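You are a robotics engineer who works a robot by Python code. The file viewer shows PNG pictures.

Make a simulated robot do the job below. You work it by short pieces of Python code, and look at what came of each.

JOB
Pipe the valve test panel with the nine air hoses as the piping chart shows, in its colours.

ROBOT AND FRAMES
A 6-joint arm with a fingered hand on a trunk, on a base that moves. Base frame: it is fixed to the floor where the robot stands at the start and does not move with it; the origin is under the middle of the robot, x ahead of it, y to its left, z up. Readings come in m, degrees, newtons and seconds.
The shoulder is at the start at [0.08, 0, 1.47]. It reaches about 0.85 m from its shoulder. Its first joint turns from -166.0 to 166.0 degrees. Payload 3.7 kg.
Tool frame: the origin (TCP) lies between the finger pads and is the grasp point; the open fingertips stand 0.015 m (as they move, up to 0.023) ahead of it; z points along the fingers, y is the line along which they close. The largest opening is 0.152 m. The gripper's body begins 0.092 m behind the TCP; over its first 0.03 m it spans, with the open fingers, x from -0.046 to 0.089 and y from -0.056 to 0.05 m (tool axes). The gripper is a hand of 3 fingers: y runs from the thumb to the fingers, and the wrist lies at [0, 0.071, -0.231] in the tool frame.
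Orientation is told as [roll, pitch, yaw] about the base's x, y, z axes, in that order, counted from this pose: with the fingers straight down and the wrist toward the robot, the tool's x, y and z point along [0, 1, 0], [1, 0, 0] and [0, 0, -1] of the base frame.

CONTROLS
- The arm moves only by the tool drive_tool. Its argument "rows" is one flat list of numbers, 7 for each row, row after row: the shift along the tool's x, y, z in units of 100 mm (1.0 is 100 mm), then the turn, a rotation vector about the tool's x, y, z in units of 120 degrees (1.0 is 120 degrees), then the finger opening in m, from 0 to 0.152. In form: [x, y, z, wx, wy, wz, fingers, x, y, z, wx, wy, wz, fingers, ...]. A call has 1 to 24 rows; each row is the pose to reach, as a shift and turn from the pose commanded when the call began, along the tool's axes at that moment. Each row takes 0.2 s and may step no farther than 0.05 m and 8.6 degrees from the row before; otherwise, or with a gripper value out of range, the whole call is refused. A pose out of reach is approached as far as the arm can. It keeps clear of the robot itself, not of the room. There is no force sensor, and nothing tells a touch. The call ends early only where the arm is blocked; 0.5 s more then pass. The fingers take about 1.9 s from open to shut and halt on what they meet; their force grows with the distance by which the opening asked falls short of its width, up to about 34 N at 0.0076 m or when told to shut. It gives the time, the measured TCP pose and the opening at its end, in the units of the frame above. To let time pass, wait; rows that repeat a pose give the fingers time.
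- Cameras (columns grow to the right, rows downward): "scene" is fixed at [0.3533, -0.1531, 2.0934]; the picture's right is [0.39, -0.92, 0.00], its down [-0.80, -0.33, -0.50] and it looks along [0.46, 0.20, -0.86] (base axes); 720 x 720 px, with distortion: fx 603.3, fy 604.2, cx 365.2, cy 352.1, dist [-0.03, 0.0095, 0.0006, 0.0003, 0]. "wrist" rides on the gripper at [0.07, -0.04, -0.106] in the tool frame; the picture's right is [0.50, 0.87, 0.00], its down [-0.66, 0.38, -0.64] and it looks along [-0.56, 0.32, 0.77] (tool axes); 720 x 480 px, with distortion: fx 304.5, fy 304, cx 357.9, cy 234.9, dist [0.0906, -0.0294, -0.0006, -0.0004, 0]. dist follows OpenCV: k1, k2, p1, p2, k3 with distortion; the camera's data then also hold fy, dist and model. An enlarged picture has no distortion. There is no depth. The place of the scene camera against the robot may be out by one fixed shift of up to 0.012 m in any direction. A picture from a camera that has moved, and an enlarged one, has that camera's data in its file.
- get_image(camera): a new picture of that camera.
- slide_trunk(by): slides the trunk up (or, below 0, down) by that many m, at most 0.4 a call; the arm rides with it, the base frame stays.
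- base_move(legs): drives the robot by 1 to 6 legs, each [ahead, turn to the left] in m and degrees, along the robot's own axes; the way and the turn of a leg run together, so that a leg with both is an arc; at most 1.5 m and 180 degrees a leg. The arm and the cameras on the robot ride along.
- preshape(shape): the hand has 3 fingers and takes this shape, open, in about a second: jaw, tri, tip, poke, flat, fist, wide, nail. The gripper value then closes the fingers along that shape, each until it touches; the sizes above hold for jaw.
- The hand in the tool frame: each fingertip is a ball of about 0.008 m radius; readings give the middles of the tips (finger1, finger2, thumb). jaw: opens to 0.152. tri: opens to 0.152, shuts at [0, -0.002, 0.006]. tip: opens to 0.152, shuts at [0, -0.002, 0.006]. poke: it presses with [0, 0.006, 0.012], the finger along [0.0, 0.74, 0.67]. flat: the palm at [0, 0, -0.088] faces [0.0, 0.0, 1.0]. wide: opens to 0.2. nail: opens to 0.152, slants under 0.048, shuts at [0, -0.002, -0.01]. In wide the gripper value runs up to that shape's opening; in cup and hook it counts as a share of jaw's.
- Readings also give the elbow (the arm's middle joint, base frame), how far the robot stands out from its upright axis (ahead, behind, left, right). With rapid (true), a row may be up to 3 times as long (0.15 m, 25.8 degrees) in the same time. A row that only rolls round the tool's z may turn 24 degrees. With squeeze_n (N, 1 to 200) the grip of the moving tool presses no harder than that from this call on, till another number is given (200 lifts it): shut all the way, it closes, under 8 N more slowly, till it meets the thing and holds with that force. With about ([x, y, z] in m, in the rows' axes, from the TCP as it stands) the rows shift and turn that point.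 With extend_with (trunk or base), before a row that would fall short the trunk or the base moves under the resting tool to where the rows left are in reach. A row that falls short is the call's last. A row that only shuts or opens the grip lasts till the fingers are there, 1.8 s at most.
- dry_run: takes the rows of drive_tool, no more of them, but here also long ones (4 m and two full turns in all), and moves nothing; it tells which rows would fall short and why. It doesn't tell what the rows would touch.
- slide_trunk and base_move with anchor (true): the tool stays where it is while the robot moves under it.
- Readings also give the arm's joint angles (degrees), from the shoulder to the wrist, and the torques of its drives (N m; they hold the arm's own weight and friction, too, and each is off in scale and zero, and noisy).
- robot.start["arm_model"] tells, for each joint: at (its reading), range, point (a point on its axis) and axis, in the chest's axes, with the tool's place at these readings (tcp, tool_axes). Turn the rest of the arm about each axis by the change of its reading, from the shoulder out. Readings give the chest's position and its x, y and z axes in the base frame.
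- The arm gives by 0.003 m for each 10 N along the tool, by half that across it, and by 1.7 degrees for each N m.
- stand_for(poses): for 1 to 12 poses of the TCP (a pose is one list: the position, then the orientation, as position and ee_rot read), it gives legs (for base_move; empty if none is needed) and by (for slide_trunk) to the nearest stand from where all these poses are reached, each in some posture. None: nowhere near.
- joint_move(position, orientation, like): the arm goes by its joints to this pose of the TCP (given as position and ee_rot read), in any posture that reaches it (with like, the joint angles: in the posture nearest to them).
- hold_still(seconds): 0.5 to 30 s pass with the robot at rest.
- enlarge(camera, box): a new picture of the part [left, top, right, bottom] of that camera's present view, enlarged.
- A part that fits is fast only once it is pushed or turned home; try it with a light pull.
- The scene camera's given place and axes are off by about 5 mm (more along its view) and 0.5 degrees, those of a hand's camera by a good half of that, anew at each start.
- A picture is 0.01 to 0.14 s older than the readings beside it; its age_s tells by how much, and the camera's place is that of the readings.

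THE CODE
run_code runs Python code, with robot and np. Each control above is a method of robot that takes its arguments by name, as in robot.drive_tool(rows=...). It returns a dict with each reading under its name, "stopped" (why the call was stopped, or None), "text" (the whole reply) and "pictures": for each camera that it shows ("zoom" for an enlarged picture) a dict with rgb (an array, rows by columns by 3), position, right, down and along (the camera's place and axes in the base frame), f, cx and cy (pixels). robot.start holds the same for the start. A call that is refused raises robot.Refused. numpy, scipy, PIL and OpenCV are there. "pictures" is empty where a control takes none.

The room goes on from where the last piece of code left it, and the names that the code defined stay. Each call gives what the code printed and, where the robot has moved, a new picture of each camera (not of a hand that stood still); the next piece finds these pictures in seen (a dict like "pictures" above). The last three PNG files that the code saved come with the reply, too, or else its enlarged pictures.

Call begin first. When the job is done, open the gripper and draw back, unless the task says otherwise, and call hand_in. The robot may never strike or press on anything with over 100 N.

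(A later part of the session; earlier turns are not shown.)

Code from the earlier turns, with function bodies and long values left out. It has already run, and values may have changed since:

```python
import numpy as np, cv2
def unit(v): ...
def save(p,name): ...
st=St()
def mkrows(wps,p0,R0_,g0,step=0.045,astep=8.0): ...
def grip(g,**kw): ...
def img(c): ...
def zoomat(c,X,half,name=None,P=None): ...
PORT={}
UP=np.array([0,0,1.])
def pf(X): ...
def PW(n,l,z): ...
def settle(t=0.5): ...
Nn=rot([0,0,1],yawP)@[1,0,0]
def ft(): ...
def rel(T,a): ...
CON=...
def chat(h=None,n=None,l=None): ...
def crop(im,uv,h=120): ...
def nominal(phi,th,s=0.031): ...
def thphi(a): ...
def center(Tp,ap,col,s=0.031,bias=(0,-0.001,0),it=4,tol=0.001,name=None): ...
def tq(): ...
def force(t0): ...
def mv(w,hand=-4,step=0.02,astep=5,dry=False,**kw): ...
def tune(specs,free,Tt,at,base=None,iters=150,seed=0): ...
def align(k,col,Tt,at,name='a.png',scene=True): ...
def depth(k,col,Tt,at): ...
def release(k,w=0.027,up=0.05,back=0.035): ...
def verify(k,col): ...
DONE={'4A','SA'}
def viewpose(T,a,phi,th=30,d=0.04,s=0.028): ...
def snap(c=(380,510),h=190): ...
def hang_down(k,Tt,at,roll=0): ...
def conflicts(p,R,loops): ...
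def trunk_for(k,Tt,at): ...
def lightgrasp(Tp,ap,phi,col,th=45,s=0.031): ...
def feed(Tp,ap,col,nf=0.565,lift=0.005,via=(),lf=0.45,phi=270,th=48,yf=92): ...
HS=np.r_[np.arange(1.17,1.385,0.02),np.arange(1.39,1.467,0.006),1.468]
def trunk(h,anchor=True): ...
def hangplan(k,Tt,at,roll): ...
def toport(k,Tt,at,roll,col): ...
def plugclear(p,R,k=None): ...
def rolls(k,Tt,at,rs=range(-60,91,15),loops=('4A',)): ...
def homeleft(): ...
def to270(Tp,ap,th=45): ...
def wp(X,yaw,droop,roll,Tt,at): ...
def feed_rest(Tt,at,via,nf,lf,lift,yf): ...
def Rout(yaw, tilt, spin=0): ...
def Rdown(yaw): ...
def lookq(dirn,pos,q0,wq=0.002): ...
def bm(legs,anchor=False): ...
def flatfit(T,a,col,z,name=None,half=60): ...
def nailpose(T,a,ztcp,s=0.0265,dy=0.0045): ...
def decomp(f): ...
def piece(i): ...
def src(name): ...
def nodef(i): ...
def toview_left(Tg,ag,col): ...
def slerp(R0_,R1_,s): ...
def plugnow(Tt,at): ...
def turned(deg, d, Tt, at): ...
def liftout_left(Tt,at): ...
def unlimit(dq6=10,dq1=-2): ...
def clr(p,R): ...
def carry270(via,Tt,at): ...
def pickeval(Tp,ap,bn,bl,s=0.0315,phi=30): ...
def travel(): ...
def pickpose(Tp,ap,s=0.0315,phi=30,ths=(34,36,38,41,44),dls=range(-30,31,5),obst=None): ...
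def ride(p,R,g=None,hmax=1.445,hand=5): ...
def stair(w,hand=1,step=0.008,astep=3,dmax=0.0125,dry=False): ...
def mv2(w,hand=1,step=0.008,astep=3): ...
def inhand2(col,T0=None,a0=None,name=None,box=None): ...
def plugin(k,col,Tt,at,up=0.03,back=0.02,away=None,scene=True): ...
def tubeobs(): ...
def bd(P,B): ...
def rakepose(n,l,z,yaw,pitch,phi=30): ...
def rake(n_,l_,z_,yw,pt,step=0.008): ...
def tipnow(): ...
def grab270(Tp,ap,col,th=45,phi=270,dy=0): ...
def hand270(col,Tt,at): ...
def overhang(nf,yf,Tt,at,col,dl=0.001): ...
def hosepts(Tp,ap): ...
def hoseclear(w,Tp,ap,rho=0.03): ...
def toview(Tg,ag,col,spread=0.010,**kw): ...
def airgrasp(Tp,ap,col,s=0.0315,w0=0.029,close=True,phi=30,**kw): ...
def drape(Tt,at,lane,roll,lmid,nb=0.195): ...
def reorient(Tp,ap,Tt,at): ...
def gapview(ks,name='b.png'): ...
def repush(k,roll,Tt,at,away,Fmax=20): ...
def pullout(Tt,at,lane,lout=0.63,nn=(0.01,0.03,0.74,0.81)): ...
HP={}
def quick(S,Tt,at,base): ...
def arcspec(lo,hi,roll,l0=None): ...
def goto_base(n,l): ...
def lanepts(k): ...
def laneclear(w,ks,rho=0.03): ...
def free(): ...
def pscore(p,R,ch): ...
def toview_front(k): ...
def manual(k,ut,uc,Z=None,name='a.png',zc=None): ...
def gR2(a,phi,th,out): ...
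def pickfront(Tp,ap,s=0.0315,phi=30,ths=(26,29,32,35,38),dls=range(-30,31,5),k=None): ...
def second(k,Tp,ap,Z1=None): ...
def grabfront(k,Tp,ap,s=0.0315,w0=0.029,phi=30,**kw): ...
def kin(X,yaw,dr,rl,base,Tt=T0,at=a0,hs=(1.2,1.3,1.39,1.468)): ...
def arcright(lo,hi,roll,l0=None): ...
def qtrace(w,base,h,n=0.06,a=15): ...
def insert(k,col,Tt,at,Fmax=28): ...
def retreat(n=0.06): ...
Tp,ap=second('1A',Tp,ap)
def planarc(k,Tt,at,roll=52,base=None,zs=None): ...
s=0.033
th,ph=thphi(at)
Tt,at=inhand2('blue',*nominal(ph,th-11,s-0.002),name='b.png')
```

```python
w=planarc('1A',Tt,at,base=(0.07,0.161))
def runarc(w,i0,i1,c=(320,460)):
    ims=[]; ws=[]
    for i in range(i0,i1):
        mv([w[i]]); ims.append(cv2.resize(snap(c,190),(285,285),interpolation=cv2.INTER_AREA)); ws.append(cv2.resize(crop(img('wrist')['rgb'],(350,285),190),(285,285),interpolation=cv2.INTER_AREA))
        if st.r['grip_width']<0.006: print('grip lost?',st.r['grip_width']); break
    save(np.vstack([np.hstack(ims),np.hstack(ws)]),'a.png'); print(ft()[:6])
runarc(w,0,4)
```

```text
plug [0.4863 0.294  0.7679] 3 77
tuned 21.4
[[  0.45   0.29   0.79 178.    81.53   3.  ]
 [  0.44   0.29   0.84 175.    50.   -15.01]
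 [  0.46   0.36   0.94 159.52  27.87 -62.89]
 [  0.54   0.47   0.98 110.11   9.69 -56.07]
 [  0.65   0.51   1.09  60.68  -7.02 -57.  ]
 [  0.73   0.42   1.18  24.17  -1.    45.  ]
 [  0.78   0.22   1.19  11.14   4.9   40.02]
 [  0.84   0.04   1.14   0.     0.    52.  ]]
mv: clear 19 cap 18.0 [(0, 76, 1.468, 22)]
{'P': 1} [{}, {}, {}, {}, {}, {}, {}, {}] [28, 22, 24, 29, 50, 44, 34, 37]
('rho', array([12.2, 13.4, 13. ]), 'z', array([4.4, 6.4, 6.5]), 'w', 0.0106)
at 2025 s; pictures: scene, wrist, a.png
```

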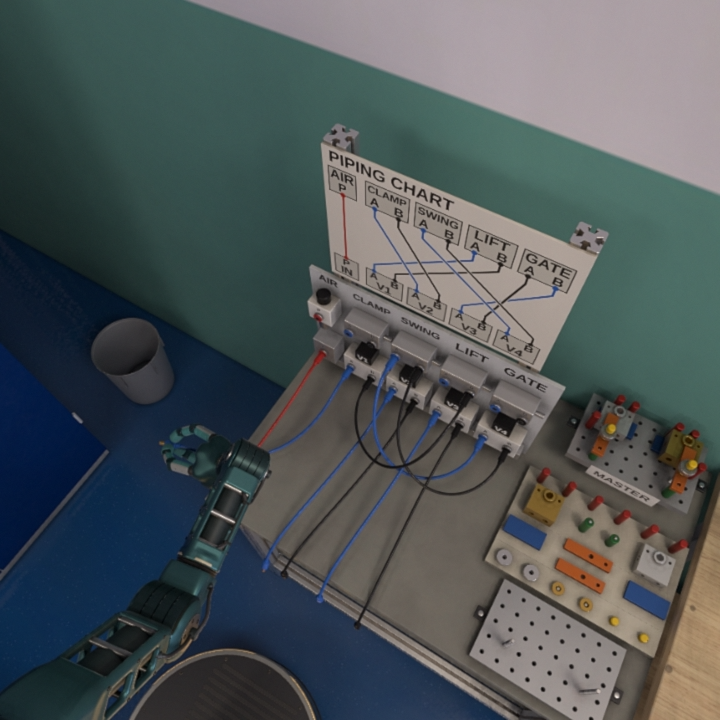

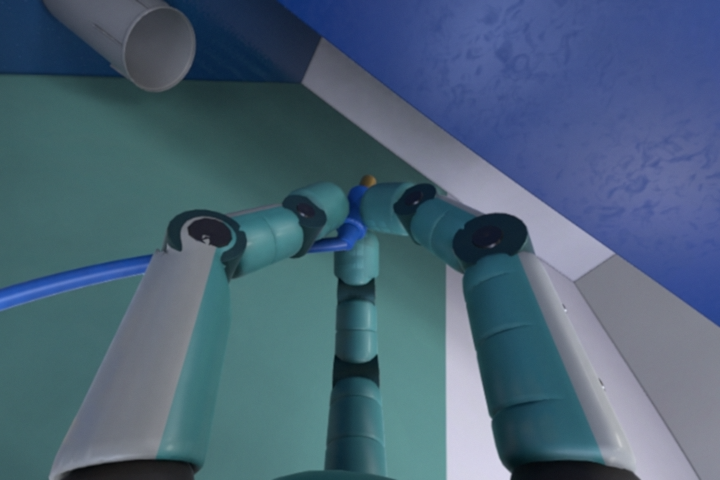

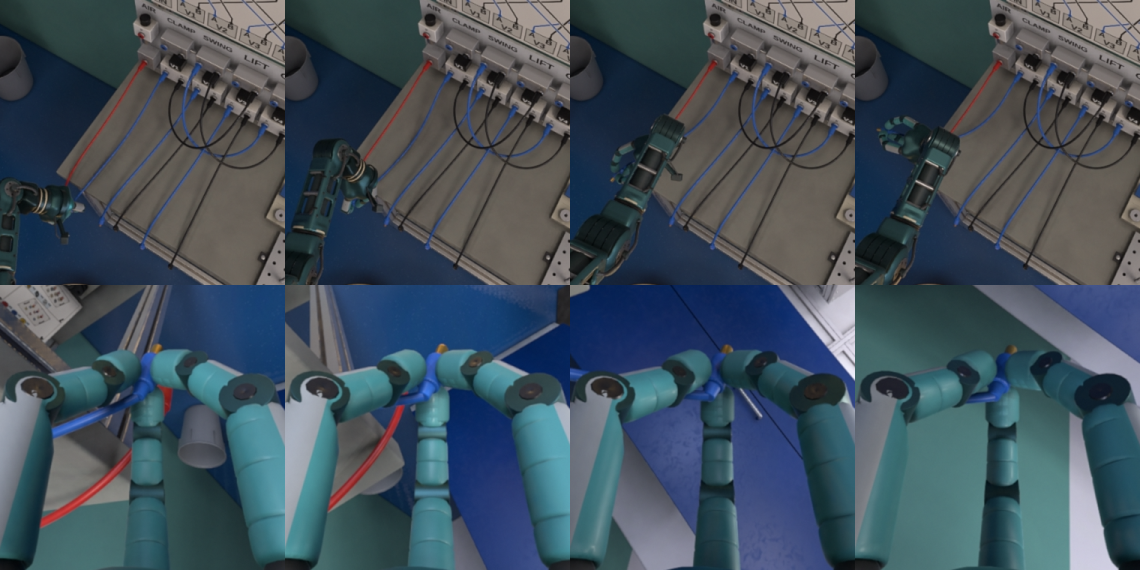

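```python
runarc(w,4,8,c=(340,440))
Tt,at=inhand2('blue',Tt,at,'b.png')
FIN=lambda:[j for j in CON if CON[j][0] in DONE]
bm([[0.08,0]],anchor=True)
rolls('LA',Tt,at,rs=(-45,-30,40,46,52,58,64),loops=FIN())
```

```text
('rho', array([11.2, 13.4, 13. ]), 'z', array([4.7, 6.4, 6.5]), 'w', 0.0107)
  T_t [ 4.1  4.3 37.1] (14.0, 36.4) [35, 30, 55, 55]
s 30.1 up 8.8 left -9.8 d 13.2 | s 32.5 up -11.4 left -3.1 d 11.9 | s 32.9 up 7.2 left 10.7 d 12.9
base [0.1345 0.1628 1.3914] [0.1542, 0.1406, -5.8] None tcp [0.8054 0.0397 1.1363]
 roll -45 plug 14 LB box 11 kin 49 {'4A': {'cam': 10}, '4B': {'fing': 4, 'palm': 3}}
 roll -30 plug 6 LB box 11 kin 46 {'1B': {'fing': 7}, '4B': {'fing': 0, 'palm': 8}}
 roll 40 plug 13 SB box 11 kin 38 {'1B': {'fing': 0, 'palm': 0}}
 roll 46 plug 16 SB box 11 kin 39 {'1B': {'fing': 3, 'palm': -1}}
 roll 52 plug 14 LB box 11 kin 41 {'1B': {'fing': 6, 'palm': -4}}
 roll 58 plug 11 LB box 11 kin 43 {'1B': {'fing': 10, 'palm': -6}}
 roll 64 plug 6 LB box 11 kin 45 {'1B': {'fing': 10, 'palm': -7}}
at 2043 s; pictures: scene, wrist, a.png, b.png
```

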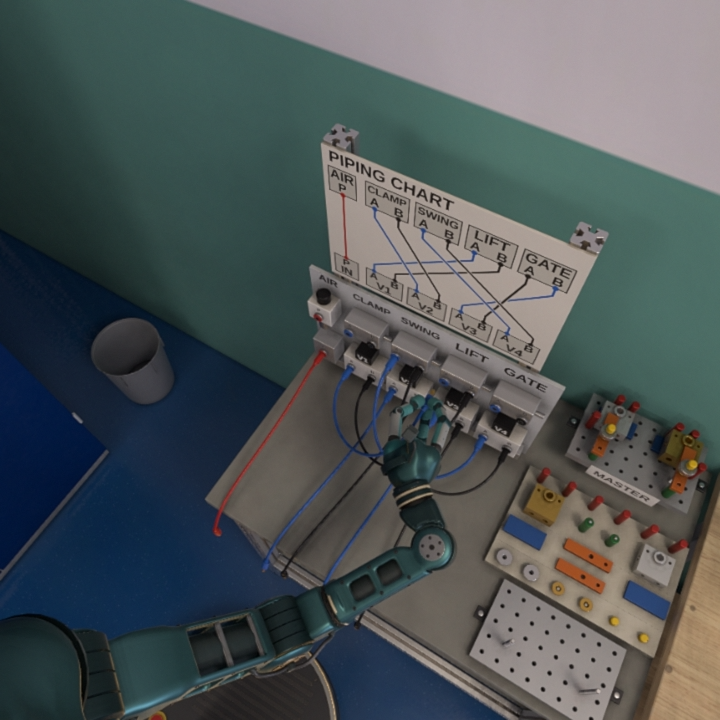

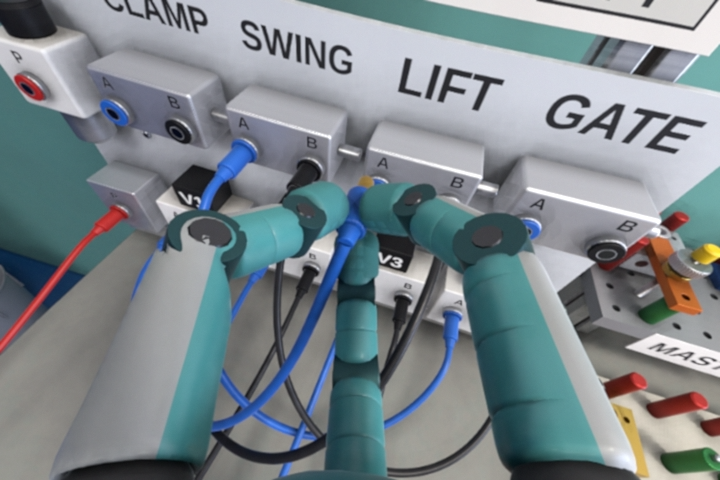

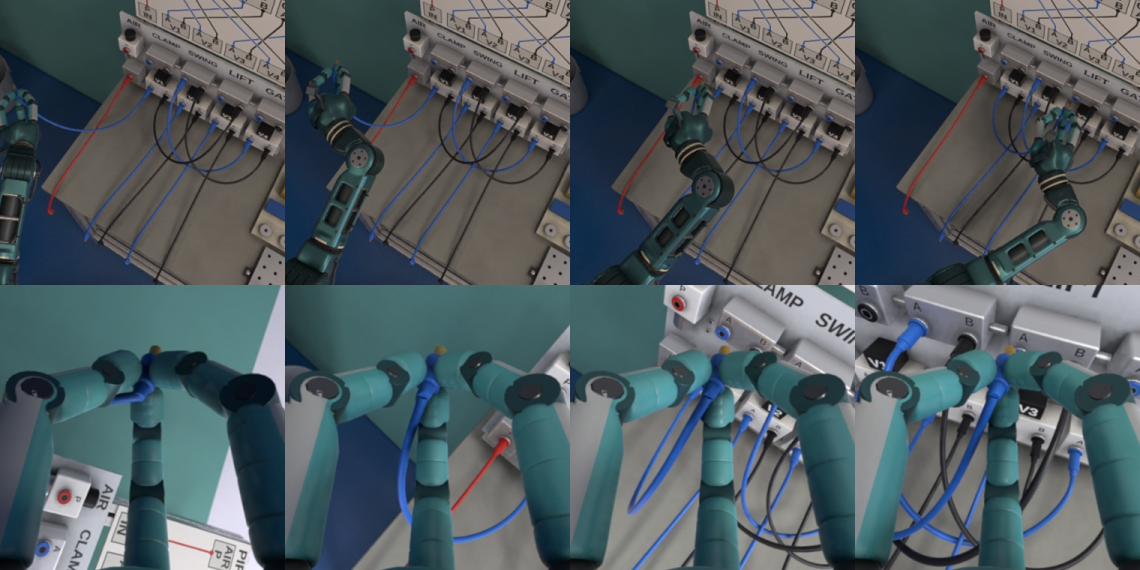

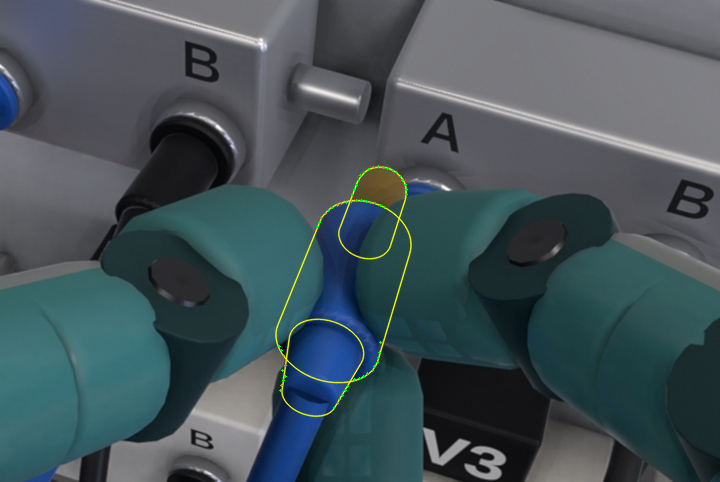

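```python
mv([wp(PORT['LA']-Nn*0.028,0,0,47,Tt,at)],step=0.012)
ok=plugin('LA','blue',Tt,at); print(ok)
```

```text
trunk for LA 1.17 28 [ 30.  49.   0.  79.  86. -77.  56.]
fit n [(72, 140)] med res 0.25 {}
  LA tip n-28.8 l0.91 z0.27 yaw 0.6 pitch -1.1 | hand [ 4.5  3.5 35.5] (13.1, 38.1) edges [72, 41] ['CB', 'LA', 'GA', 'GB'] [-0.8 -1.  -1.1]
  LA tip n-10.9 l-0.06 z-0.71 yaw 0.8 pitch 0.2 | hand [ 4.3  3.2 35.9] (12.6, 35.3) edges [73, 42] ['CB', 'LA', 'GA', 'GB'] [ 0.5 -1.3 -0.6]
  LA tip n-6.9 l0.02 z0.34 yaw -0.3 pitch 0.2 | hand [ 4.3  3.3 35.8] (12.7, 35.6) edges [74, 42] ['CB', 'LA', 'GA', 'GB'] [-1.3 -1.8 -0.8]
  cmd:arm/force 7.0:5.4/4N(1,0) 12.0:10.4/4N(1,0) 18.0:12.7/11N(1,1) 20.5:15.3/9N(1,1) 23.0:16.6/12N(1,2) 25.0:17.0/16N(2,3) 12.5:15.5/-7N(1,-2) 27.0:16.9/20N(0,4) SEATED
  verify LA [16.2 -0.4 -0. ] 38
True
at 2068 s; pictures: scene, wrist, a.png, b.png
```

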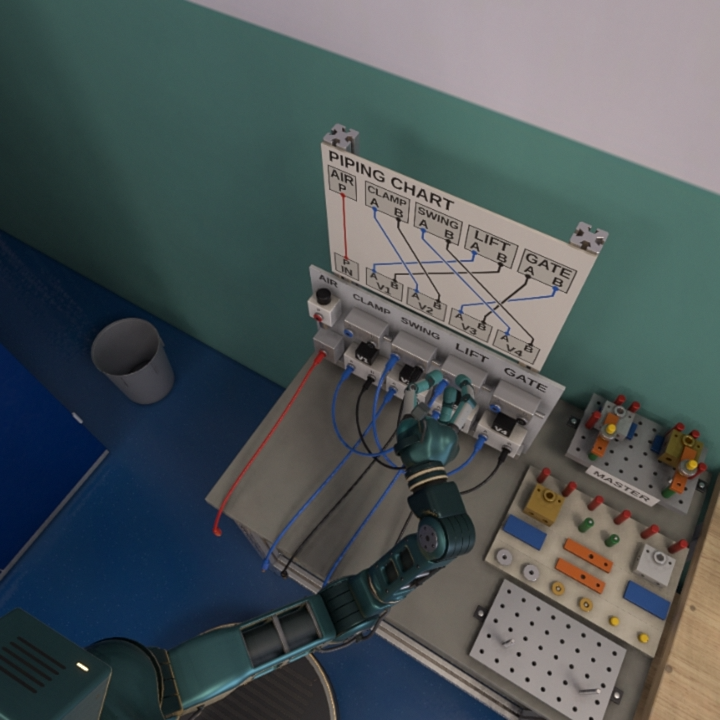

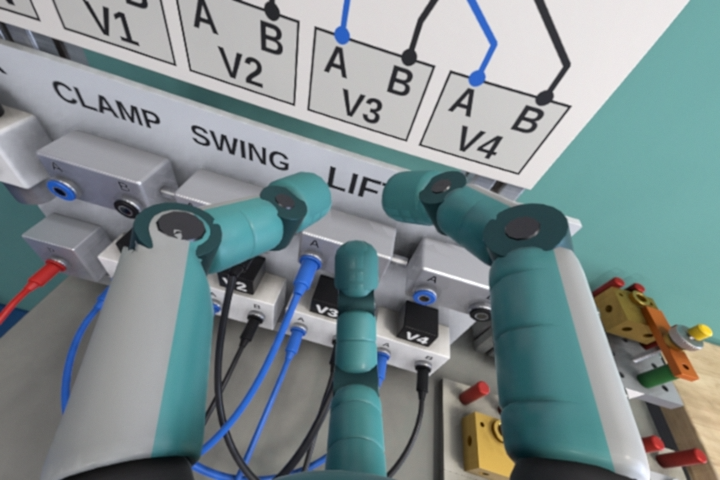

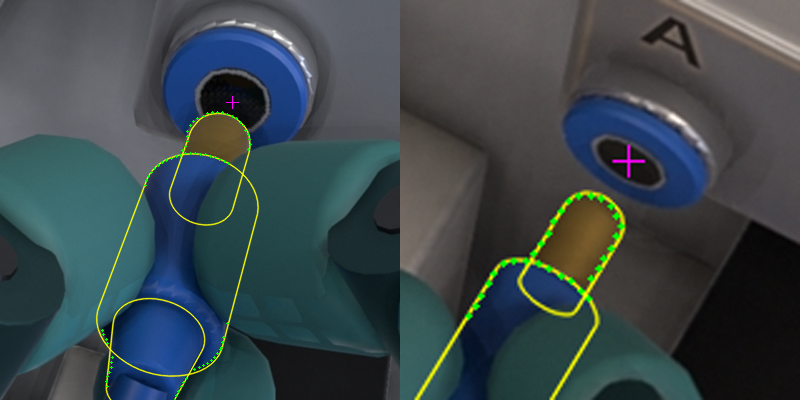

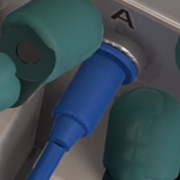

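```python
mv([(st.cp+UP*0.03-Nn*0.06,None,None)],step=0.025)
goto_base(0.062,-0.068); print(pf(np.array(st.r['chest position'])))
save(zoomat('scene',PW(0.68,0.1,0.95),190)['rgb'],'b.png')
print(HP['3A']); Tp,ap=toview_front('3A')
```

```text
base [0.0687 0.1609 1.1708] [0.0955, 0.151, -6.0] None tcp [0.7016 0.0113 1.2423]
travel [[0.72, 0.01, 1.5], [0.75, 0.04, 1.4], [0.74, 0.08, 1.29], [0.71, 0.13, 1.19], [0.64, 0.17, 1.11]]
base [ 0.0795 -0.0701  1.4656] [0.07, -0.0803, -7.5] None tcp [ 0.6209 -0.0679  1.0788]
base [ 0.0609 -0.0702  1.4654] [0.0527, -0.0804, -8.0] None tcp [ 0.6011 -0.0679  1.0797]
[ 0.0609 -0.0702  1.4654]
[0.477  0.0754 0.808 ]
high 14.02119686026353
jmv {'m': 14.0, 'jump': 2.3, 'hand': 100.0, 'arm': 297.0, 'q': [-50.0, -9.0, 0.0, 111.0, -54.0, -101.0, -72.0], 'q5': 100.0} z [1.07 1.03 1.   0.97 0.95 0.94] n [0.59 0.57 0.53 0.49 0.45 0.42]
{}
{'3A': 18}
fit n [(47, 122)] med res 0.38 {}
plug [0.4805 0.0797 0.7644] yaw 154.7 droop 78.3
at 2098 s; pictures: scene, wrist, b.png, a.png
```

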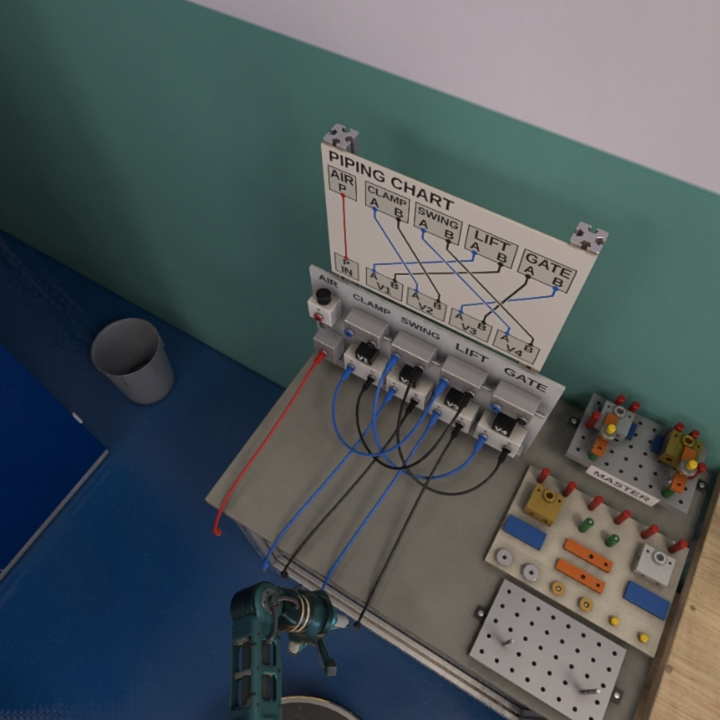

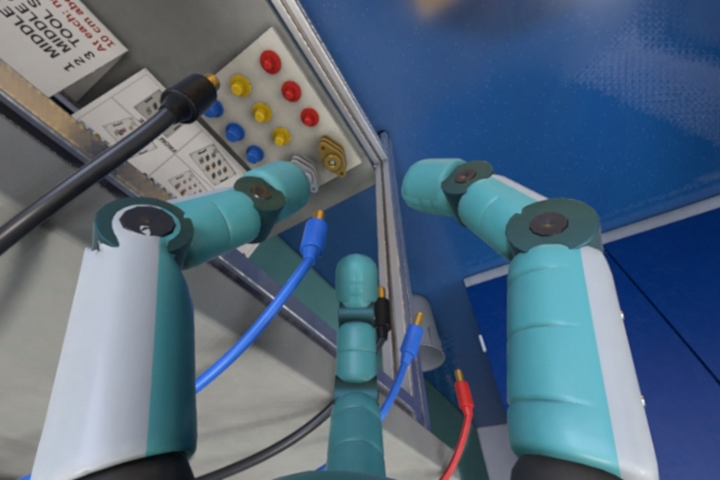

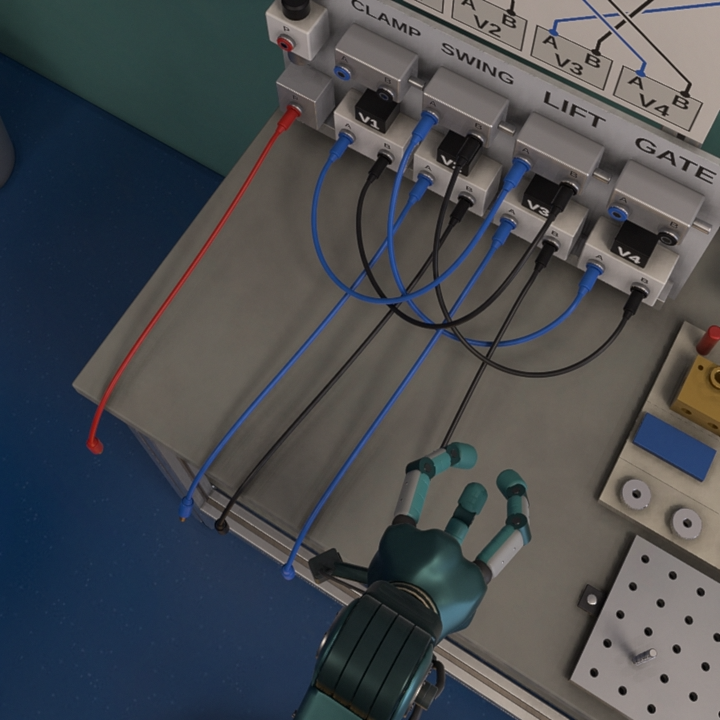

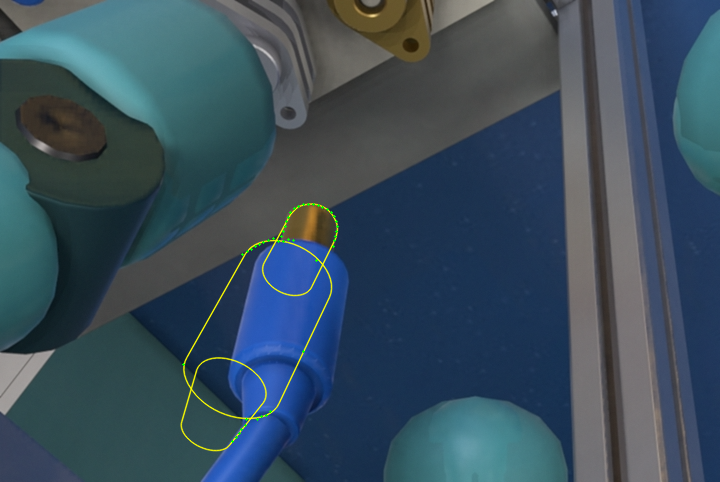

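```python
Tp,ap=manual('3A',(311,222),(272,415),name='b.png')
Tp,ap=second('3A',Tp,ap)
```

```text
cone [0.4764 0.0745 0.8148] miss 0.1
init [0.4801 0.0781 0.7681] [ 0.0772  0.076  -0.9941]
fit n [(114, 114)] med res 0.47 {}
plug [0.4812 0.0794 0.7642] yaw 72.9 droop 89.3
pick th 32 dyaw 0 clear 11.6 margin 34.8 neigh 32
fit n [(66, 164)] med res 0.23 {}
fit n [(114, 115), (64, 158)] med res 1.34 {}
single [0.4788 0.0791 0.765 ] [-0.0329 -0.0155 -0.9993] both [0.4822 0.0803 0.7623] [-0.0224 -0.0157 -0.9996]
at 2100 s; pictures: scene, wrist, b.png, a.png
```

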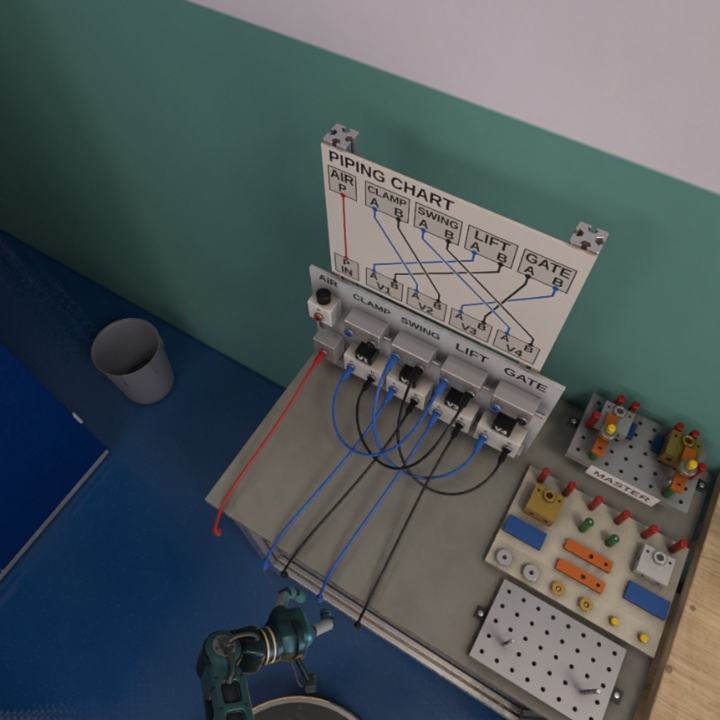

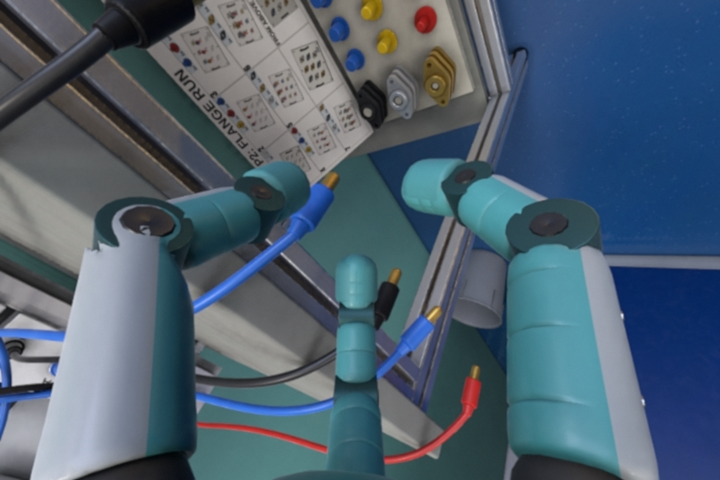

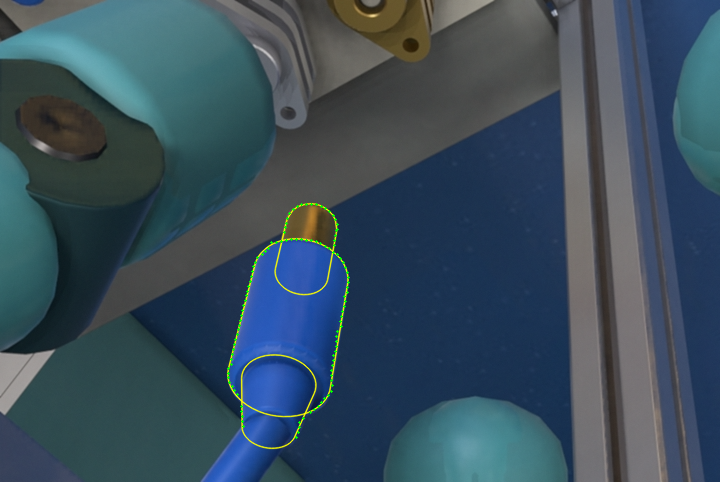

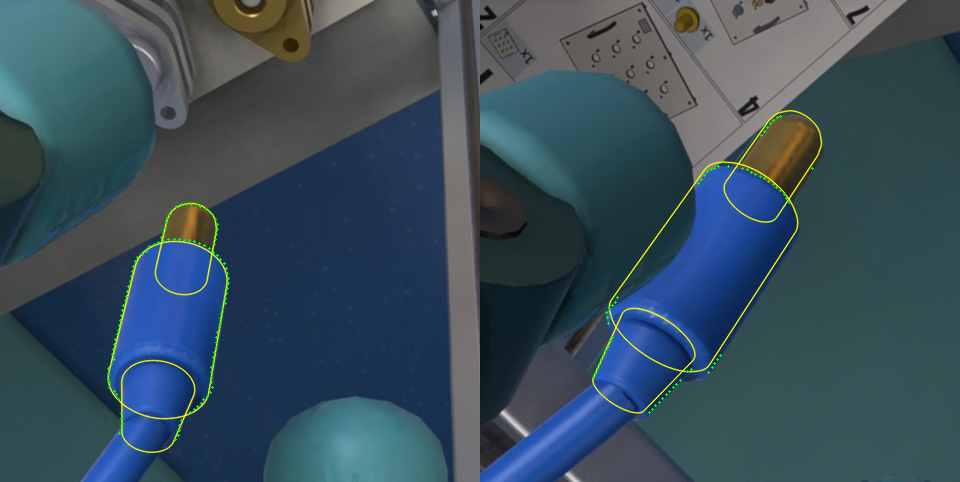

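```python
Tp=PW(0.4803,0.0795,0.7642); ap=unit(PW(-0.01,-0.003,-1)-PW(0,0,0))
Tt,at=grabfront('3A',Tp,ap,s=0.0327)
```

```text
pick th 32 dyaw 0 clear 12.0 margin 34.9 neigh 31
fit n [(45, 142)] med res 0.24 {}
  centre err [ 0.571  -0.3861 -1.8337] (32.9, 27.4) track [ 2.7359 -0.1855 -3.0746]
fit n [(46, 143)] med res 0.21 {}
  centre err [-0.0831 -0.3675 -2.0054] (33.2, 27.6) track [ 2.5082 -0.043  -3.1726]
fit n [(45, 140)] med res 0.10 {}
  centre err [-0.1286 -1.2043  1.607 ] (33.7, 27.6) track [ 0.9777  0.9812 -2.2411]
fit n [(46, 141)] med res 0.11 {}
  centre err [ 0.8415 -0.0776  0.5099] (33.6, 27.9) track [ 2.2788  1.0641 -2.1943]
s 19.7 up 15.9 left -10.9 d 19.3 | s 39.9 up -19.2 left -12.7 d 23.0 | s 38.7 up 1.8 left 20.6 d 20.7
('rho', array([14.1, 13.7, 12. ]), 'z', array([6. , 4.6, 5.5]), 'w', 0.0111, 'h', array([-61.1, -49.4, -50.4]))
  T_t [ 9.6  7.3 33.6] (21.2, 33.7) [36, 28, 32, 30]
s 25.0 up -11.9 left 0.8 d 11.9 | s 33.3 up 7.6 left 10.7 d 13.2 | s 32.8 up 5.2 left -11.9 d 13.0
at 2107 s; pictures: scene, wrist, a.png, b.png
```

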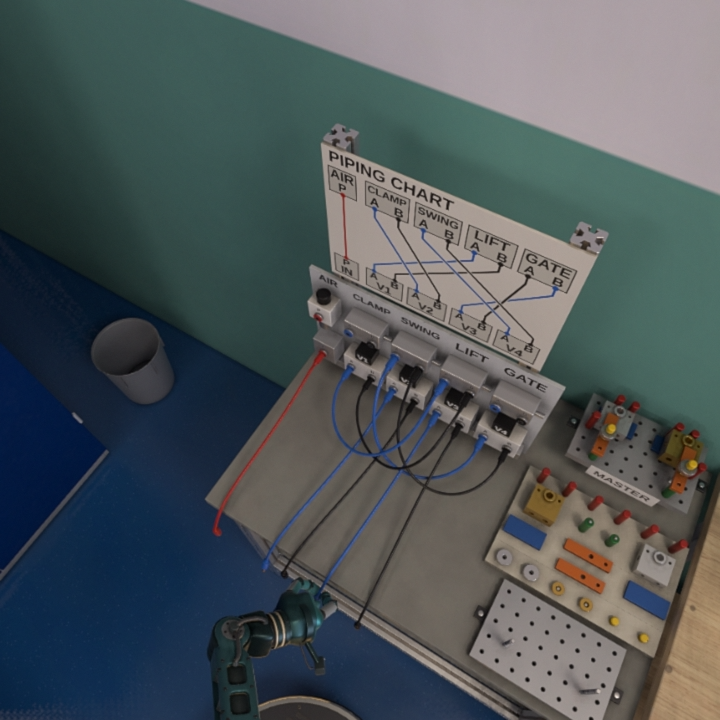

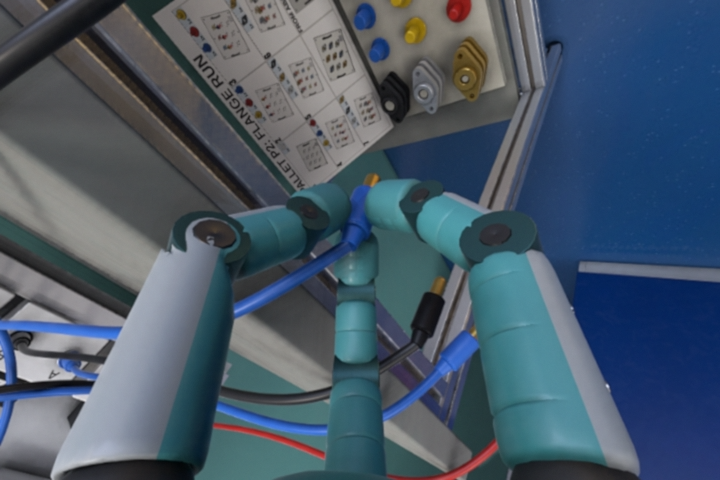

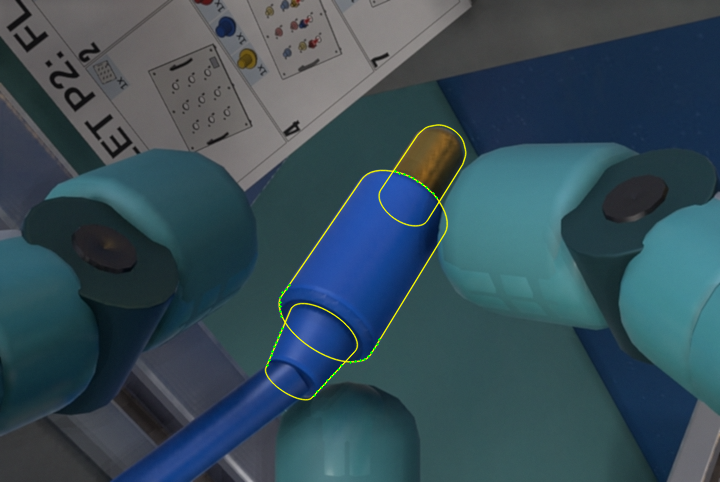

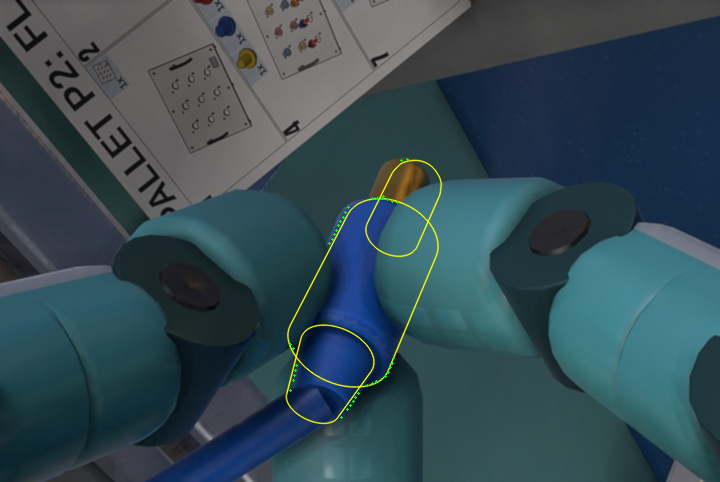

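```python
Tt,at=nominal(33,17,0.031); Tt=Tt+np.array([0.0005,0.0003,0])
w=planarc('3A',Tt,at,base=(0.07,-0.07))
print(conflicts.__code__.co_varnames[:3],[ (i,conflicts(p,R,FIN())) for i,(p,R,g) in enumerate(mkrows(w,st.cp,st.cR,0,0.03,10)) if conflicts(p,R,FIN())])
```

```text
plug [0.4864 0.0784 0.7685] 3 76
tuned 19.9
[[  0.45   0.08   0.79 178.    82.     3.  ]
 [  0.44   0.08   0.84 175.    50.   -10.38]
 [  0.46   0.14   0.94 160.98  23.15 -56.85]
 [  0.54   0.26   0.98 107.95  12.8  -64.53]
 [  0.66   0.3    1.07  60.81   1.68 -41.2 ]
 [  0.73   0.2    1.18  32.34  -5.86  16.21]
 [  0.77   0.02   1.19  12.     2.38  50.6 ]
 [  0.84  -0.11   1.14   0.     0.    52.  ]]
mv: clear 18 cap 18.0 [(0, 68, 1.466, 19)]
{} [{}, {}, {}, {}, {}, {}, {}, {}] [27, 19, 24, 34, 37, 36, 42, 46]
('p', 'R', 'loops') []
at 2107 s; pictures: none, as the robot has not moved
```

```python
runarc(w,0,5,c=(350,490))
```

```text
('rho', array([14.1, 13.7, 12. ]), 'z', array([6. , 4.6, 5.5]), 'w', 0.0112)
at 2119 s; pictures: scene, wrist, a.png
```

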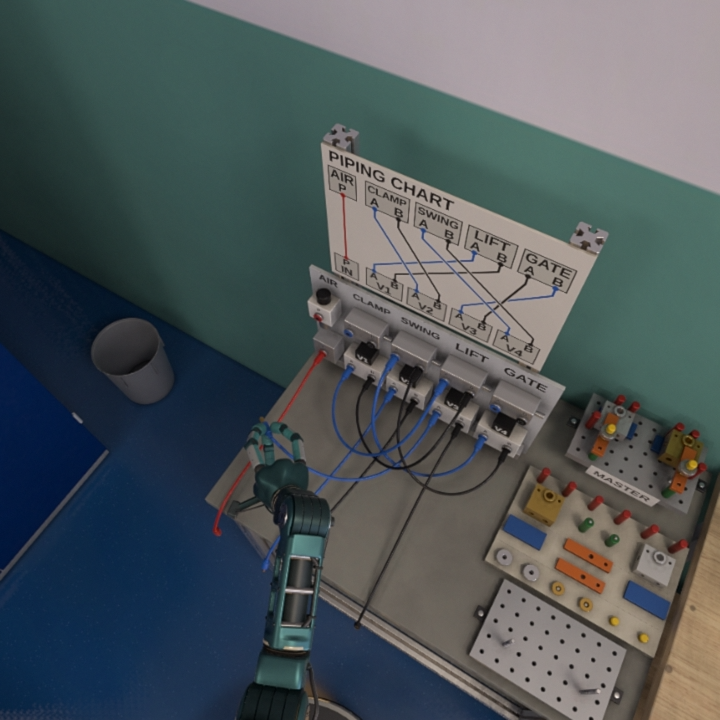

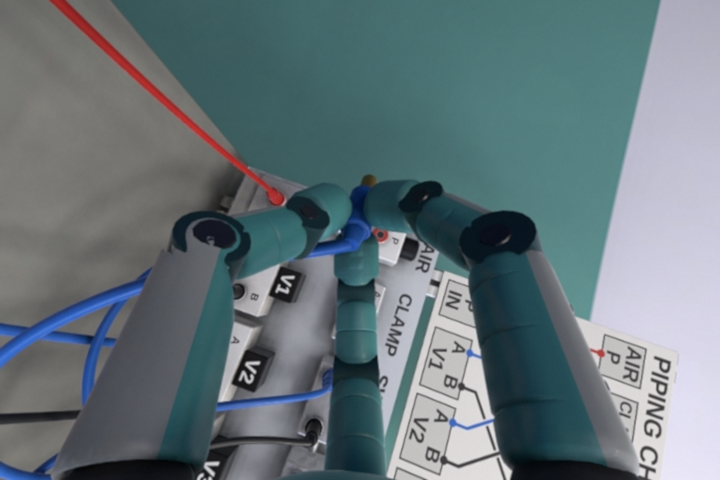

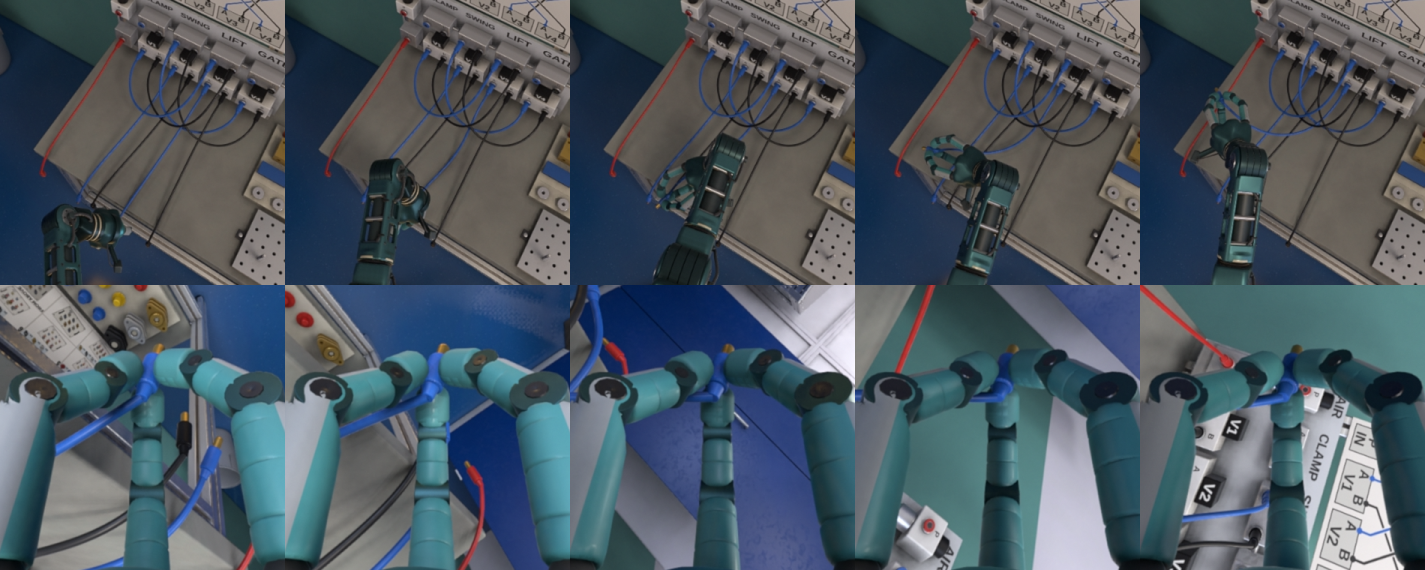

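```python
w2=[wp(PW(0.69,0.19,1.16),32,-5,16,Tt,at),wp(PW(0.715,0.02,1.17),12,2,48,Tt,at),wp(PW(0.77,-0.10,1.15),0,0,52,Tt,at),wp(PW(0.845,-0.114,1.135),0,0,52,Tt,at)]
mv(w2,dry=True); print([conflicts(p,R,FIN()) for p,R,g in w2])
runarc(w2,0,4,c=(390,460))
Tt,at=inhand2('blue',Tt,at,'b.png')
rolls('GB',Tt,at,rs=(0,20,40,52,64),loops=FIN())
```

```text
mv: clear 74 cap 18.0 [(0, 34, 1.466, 26)]
[{}, {}, {}, {}]
('rho', array([12.4, 12.3, 12. ]), 'z', array([4.8, 5.1, 5.5]), 'w', 0.0112)
  T_t [ 5.9  4.8 36.9] (14.0, 25.1) [5, 58, 55, 55]
s 29.9 up 8.8 left -9.0 d 12.6 | s 34.4 up -10.4 left -0.8 d 10.4 | s 33.4 up 6.6 left 11.8 d 13.5
 roll 0 plug 50 LB box 11 kin 42 {}
 roll 20 plug 48 LB box 11 kin 42 {}
 roll 40 plug 55 LB box 11 kin 35 {}
 roll 52 plug 62 LB box 11 kin 32 {}
 roll 64 plug 69 LB box 11 kin 27 {}
at 2127 s; pictures: scene, wrist, a.png, b.png
```

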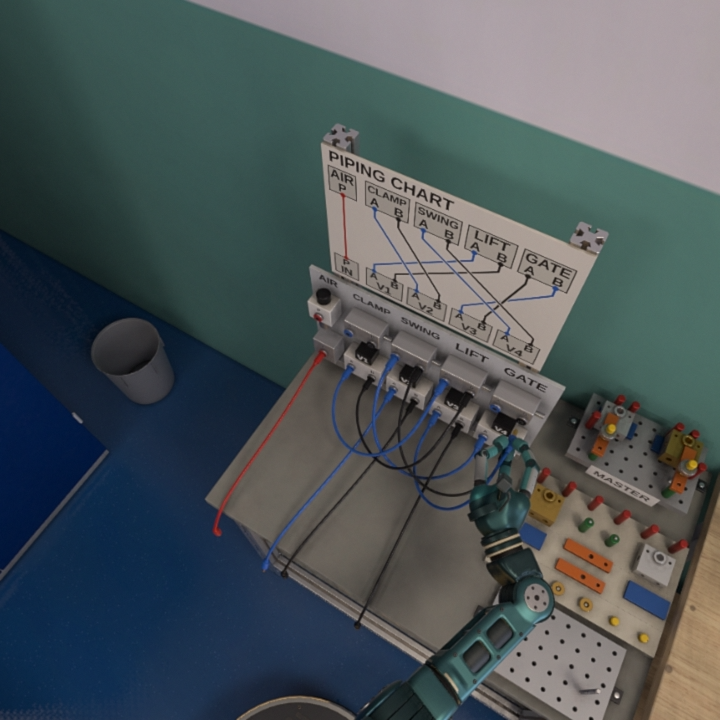

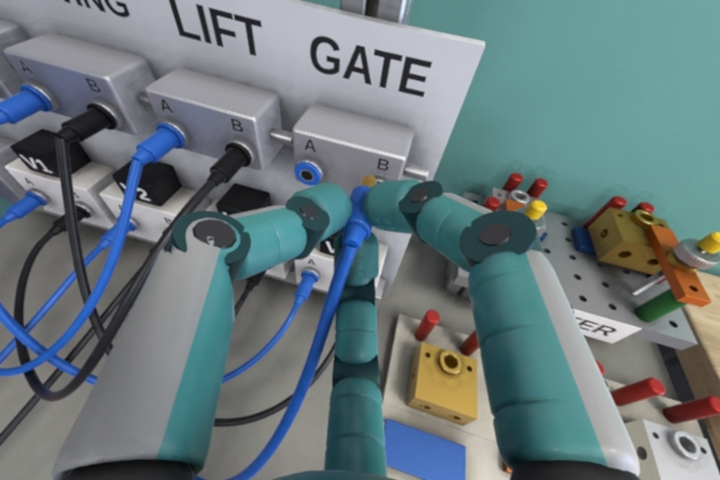

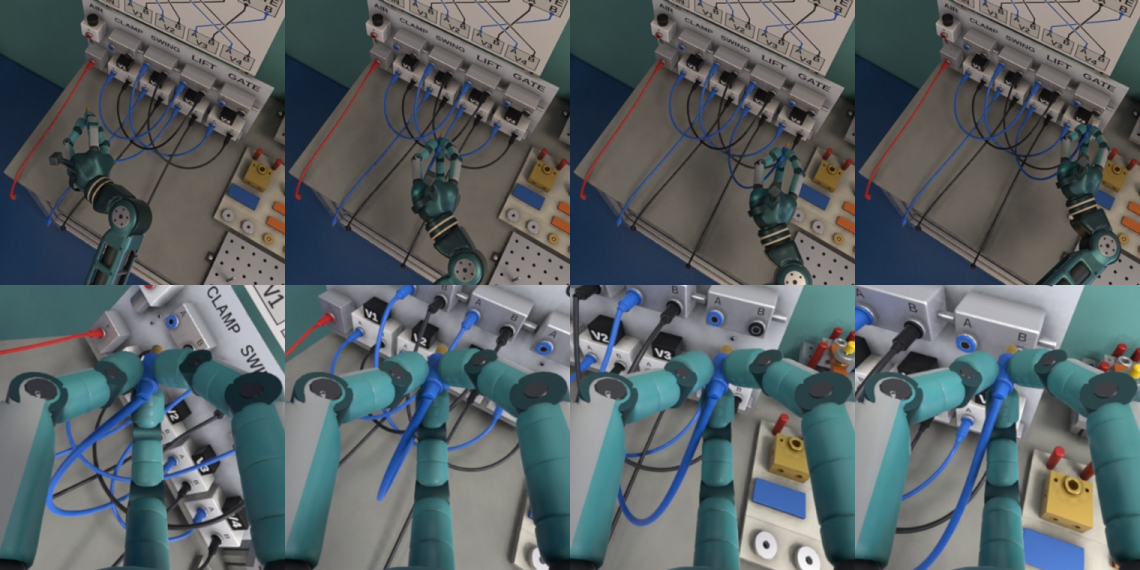

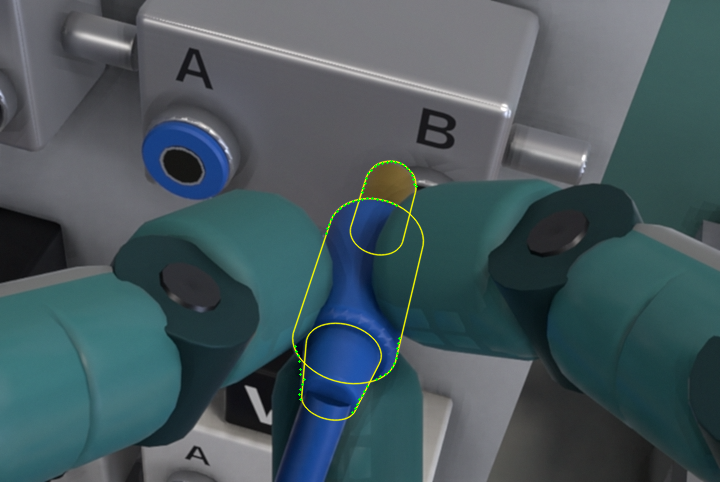

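```python
Z=robot.enlarge(camera='scene',box=[420,215,600,395])['pictures']['zoom']; save(Z['rgb'],'a.png')
Z=robot.enlarge(camera='scene',box=[310,140,490,320])['pictures']['zoom']; save(Z['rgb'],'b.png')
```

```text
at 2127 s; pictures: a.png, b.png
```

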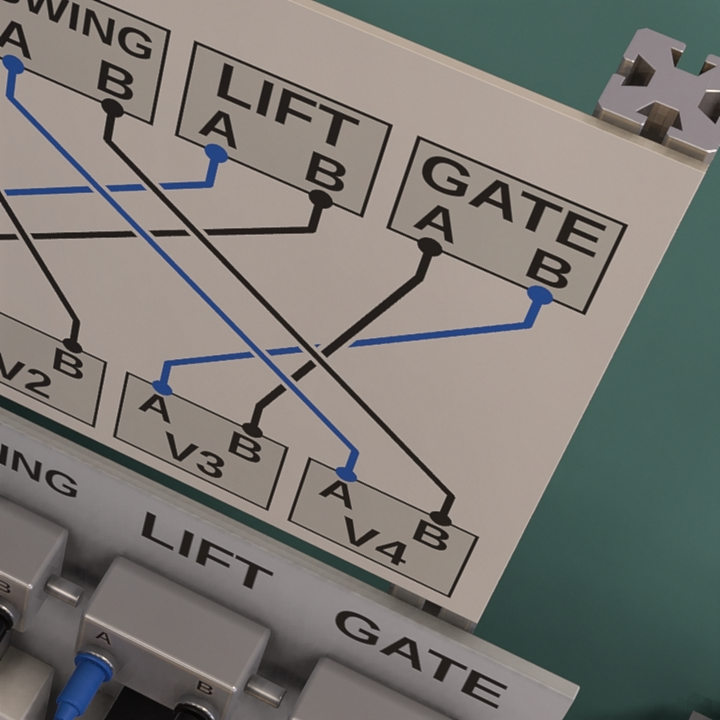

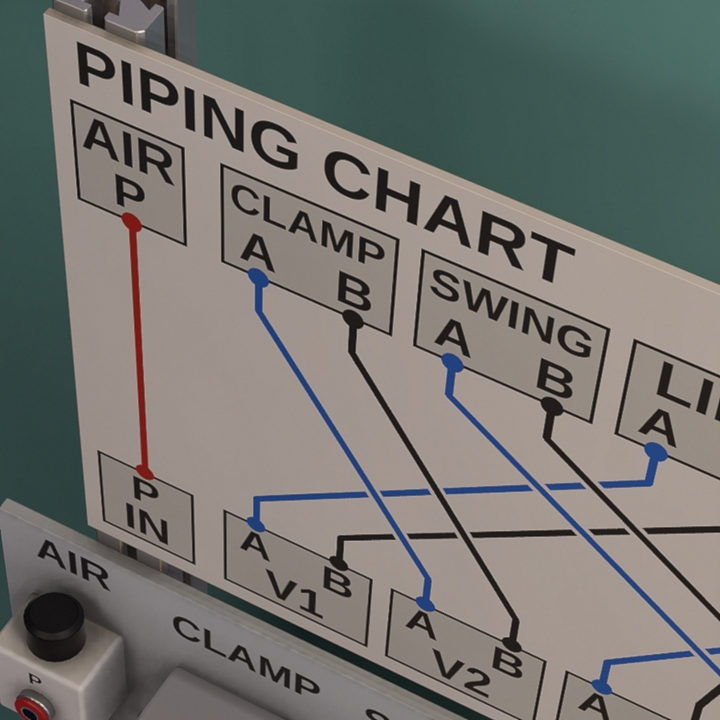

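```python
mv([wp(PORT['GB']-Nn*0.028,0,0,45,Tt,at)],step=0.012)
ok=plugin('GB','blue',Tt,at); print(ok)
```

```text
trunk for GB 1.25 28 [ 16.  50.   0.  61.  82. -64.  41.]
fit n [(78, 143)] med res 0.37 {}
  GB tip n-32.0 l3.61 z-0.03 yaw 0.2 pitch -2.6 | hand [ 6.2  3.9 34.3] (11.8, 33.4) edges [75, 41] ['GA', 'GB'] [-1.6 -2.  -1. ]
  GB tip n-12.2 l-0.60 z0.24 yaw 0.1 pitch 0.8 | hand [ 6.5  4.  34.2] (12.5, 30.7) edges [78, 41] ['GA', 'GB'] [-0.1 -1.3 -1.5]
  GB tip n-5.2 l0.26 z-0.08 yaw -0.2 pitch -0.2 | hand [ 6.5  4.  34.3] (12.5, 31.2) edges [77, 41] ['GA', 'GB'] [-1.2 -1.5 -1.6]
  cmd:arm/force 7.0:5.2/3N(0,0) 12.0:9.4/3N(0,0) 18.0:11.0/10N(0,1) 20.5:12.9/13N(1,1) 23.0:16.1/11N(1,1) 25.0:16.3/14N(1,1) 11.8:15.7/-8N(1,-1) 27.0:16.2/19N(1,2) SEATED
  verify GB [15.3  0.1 -0. ] 10
True
at 2153 s; pictures: scene, wrist, a.png, b.png
```

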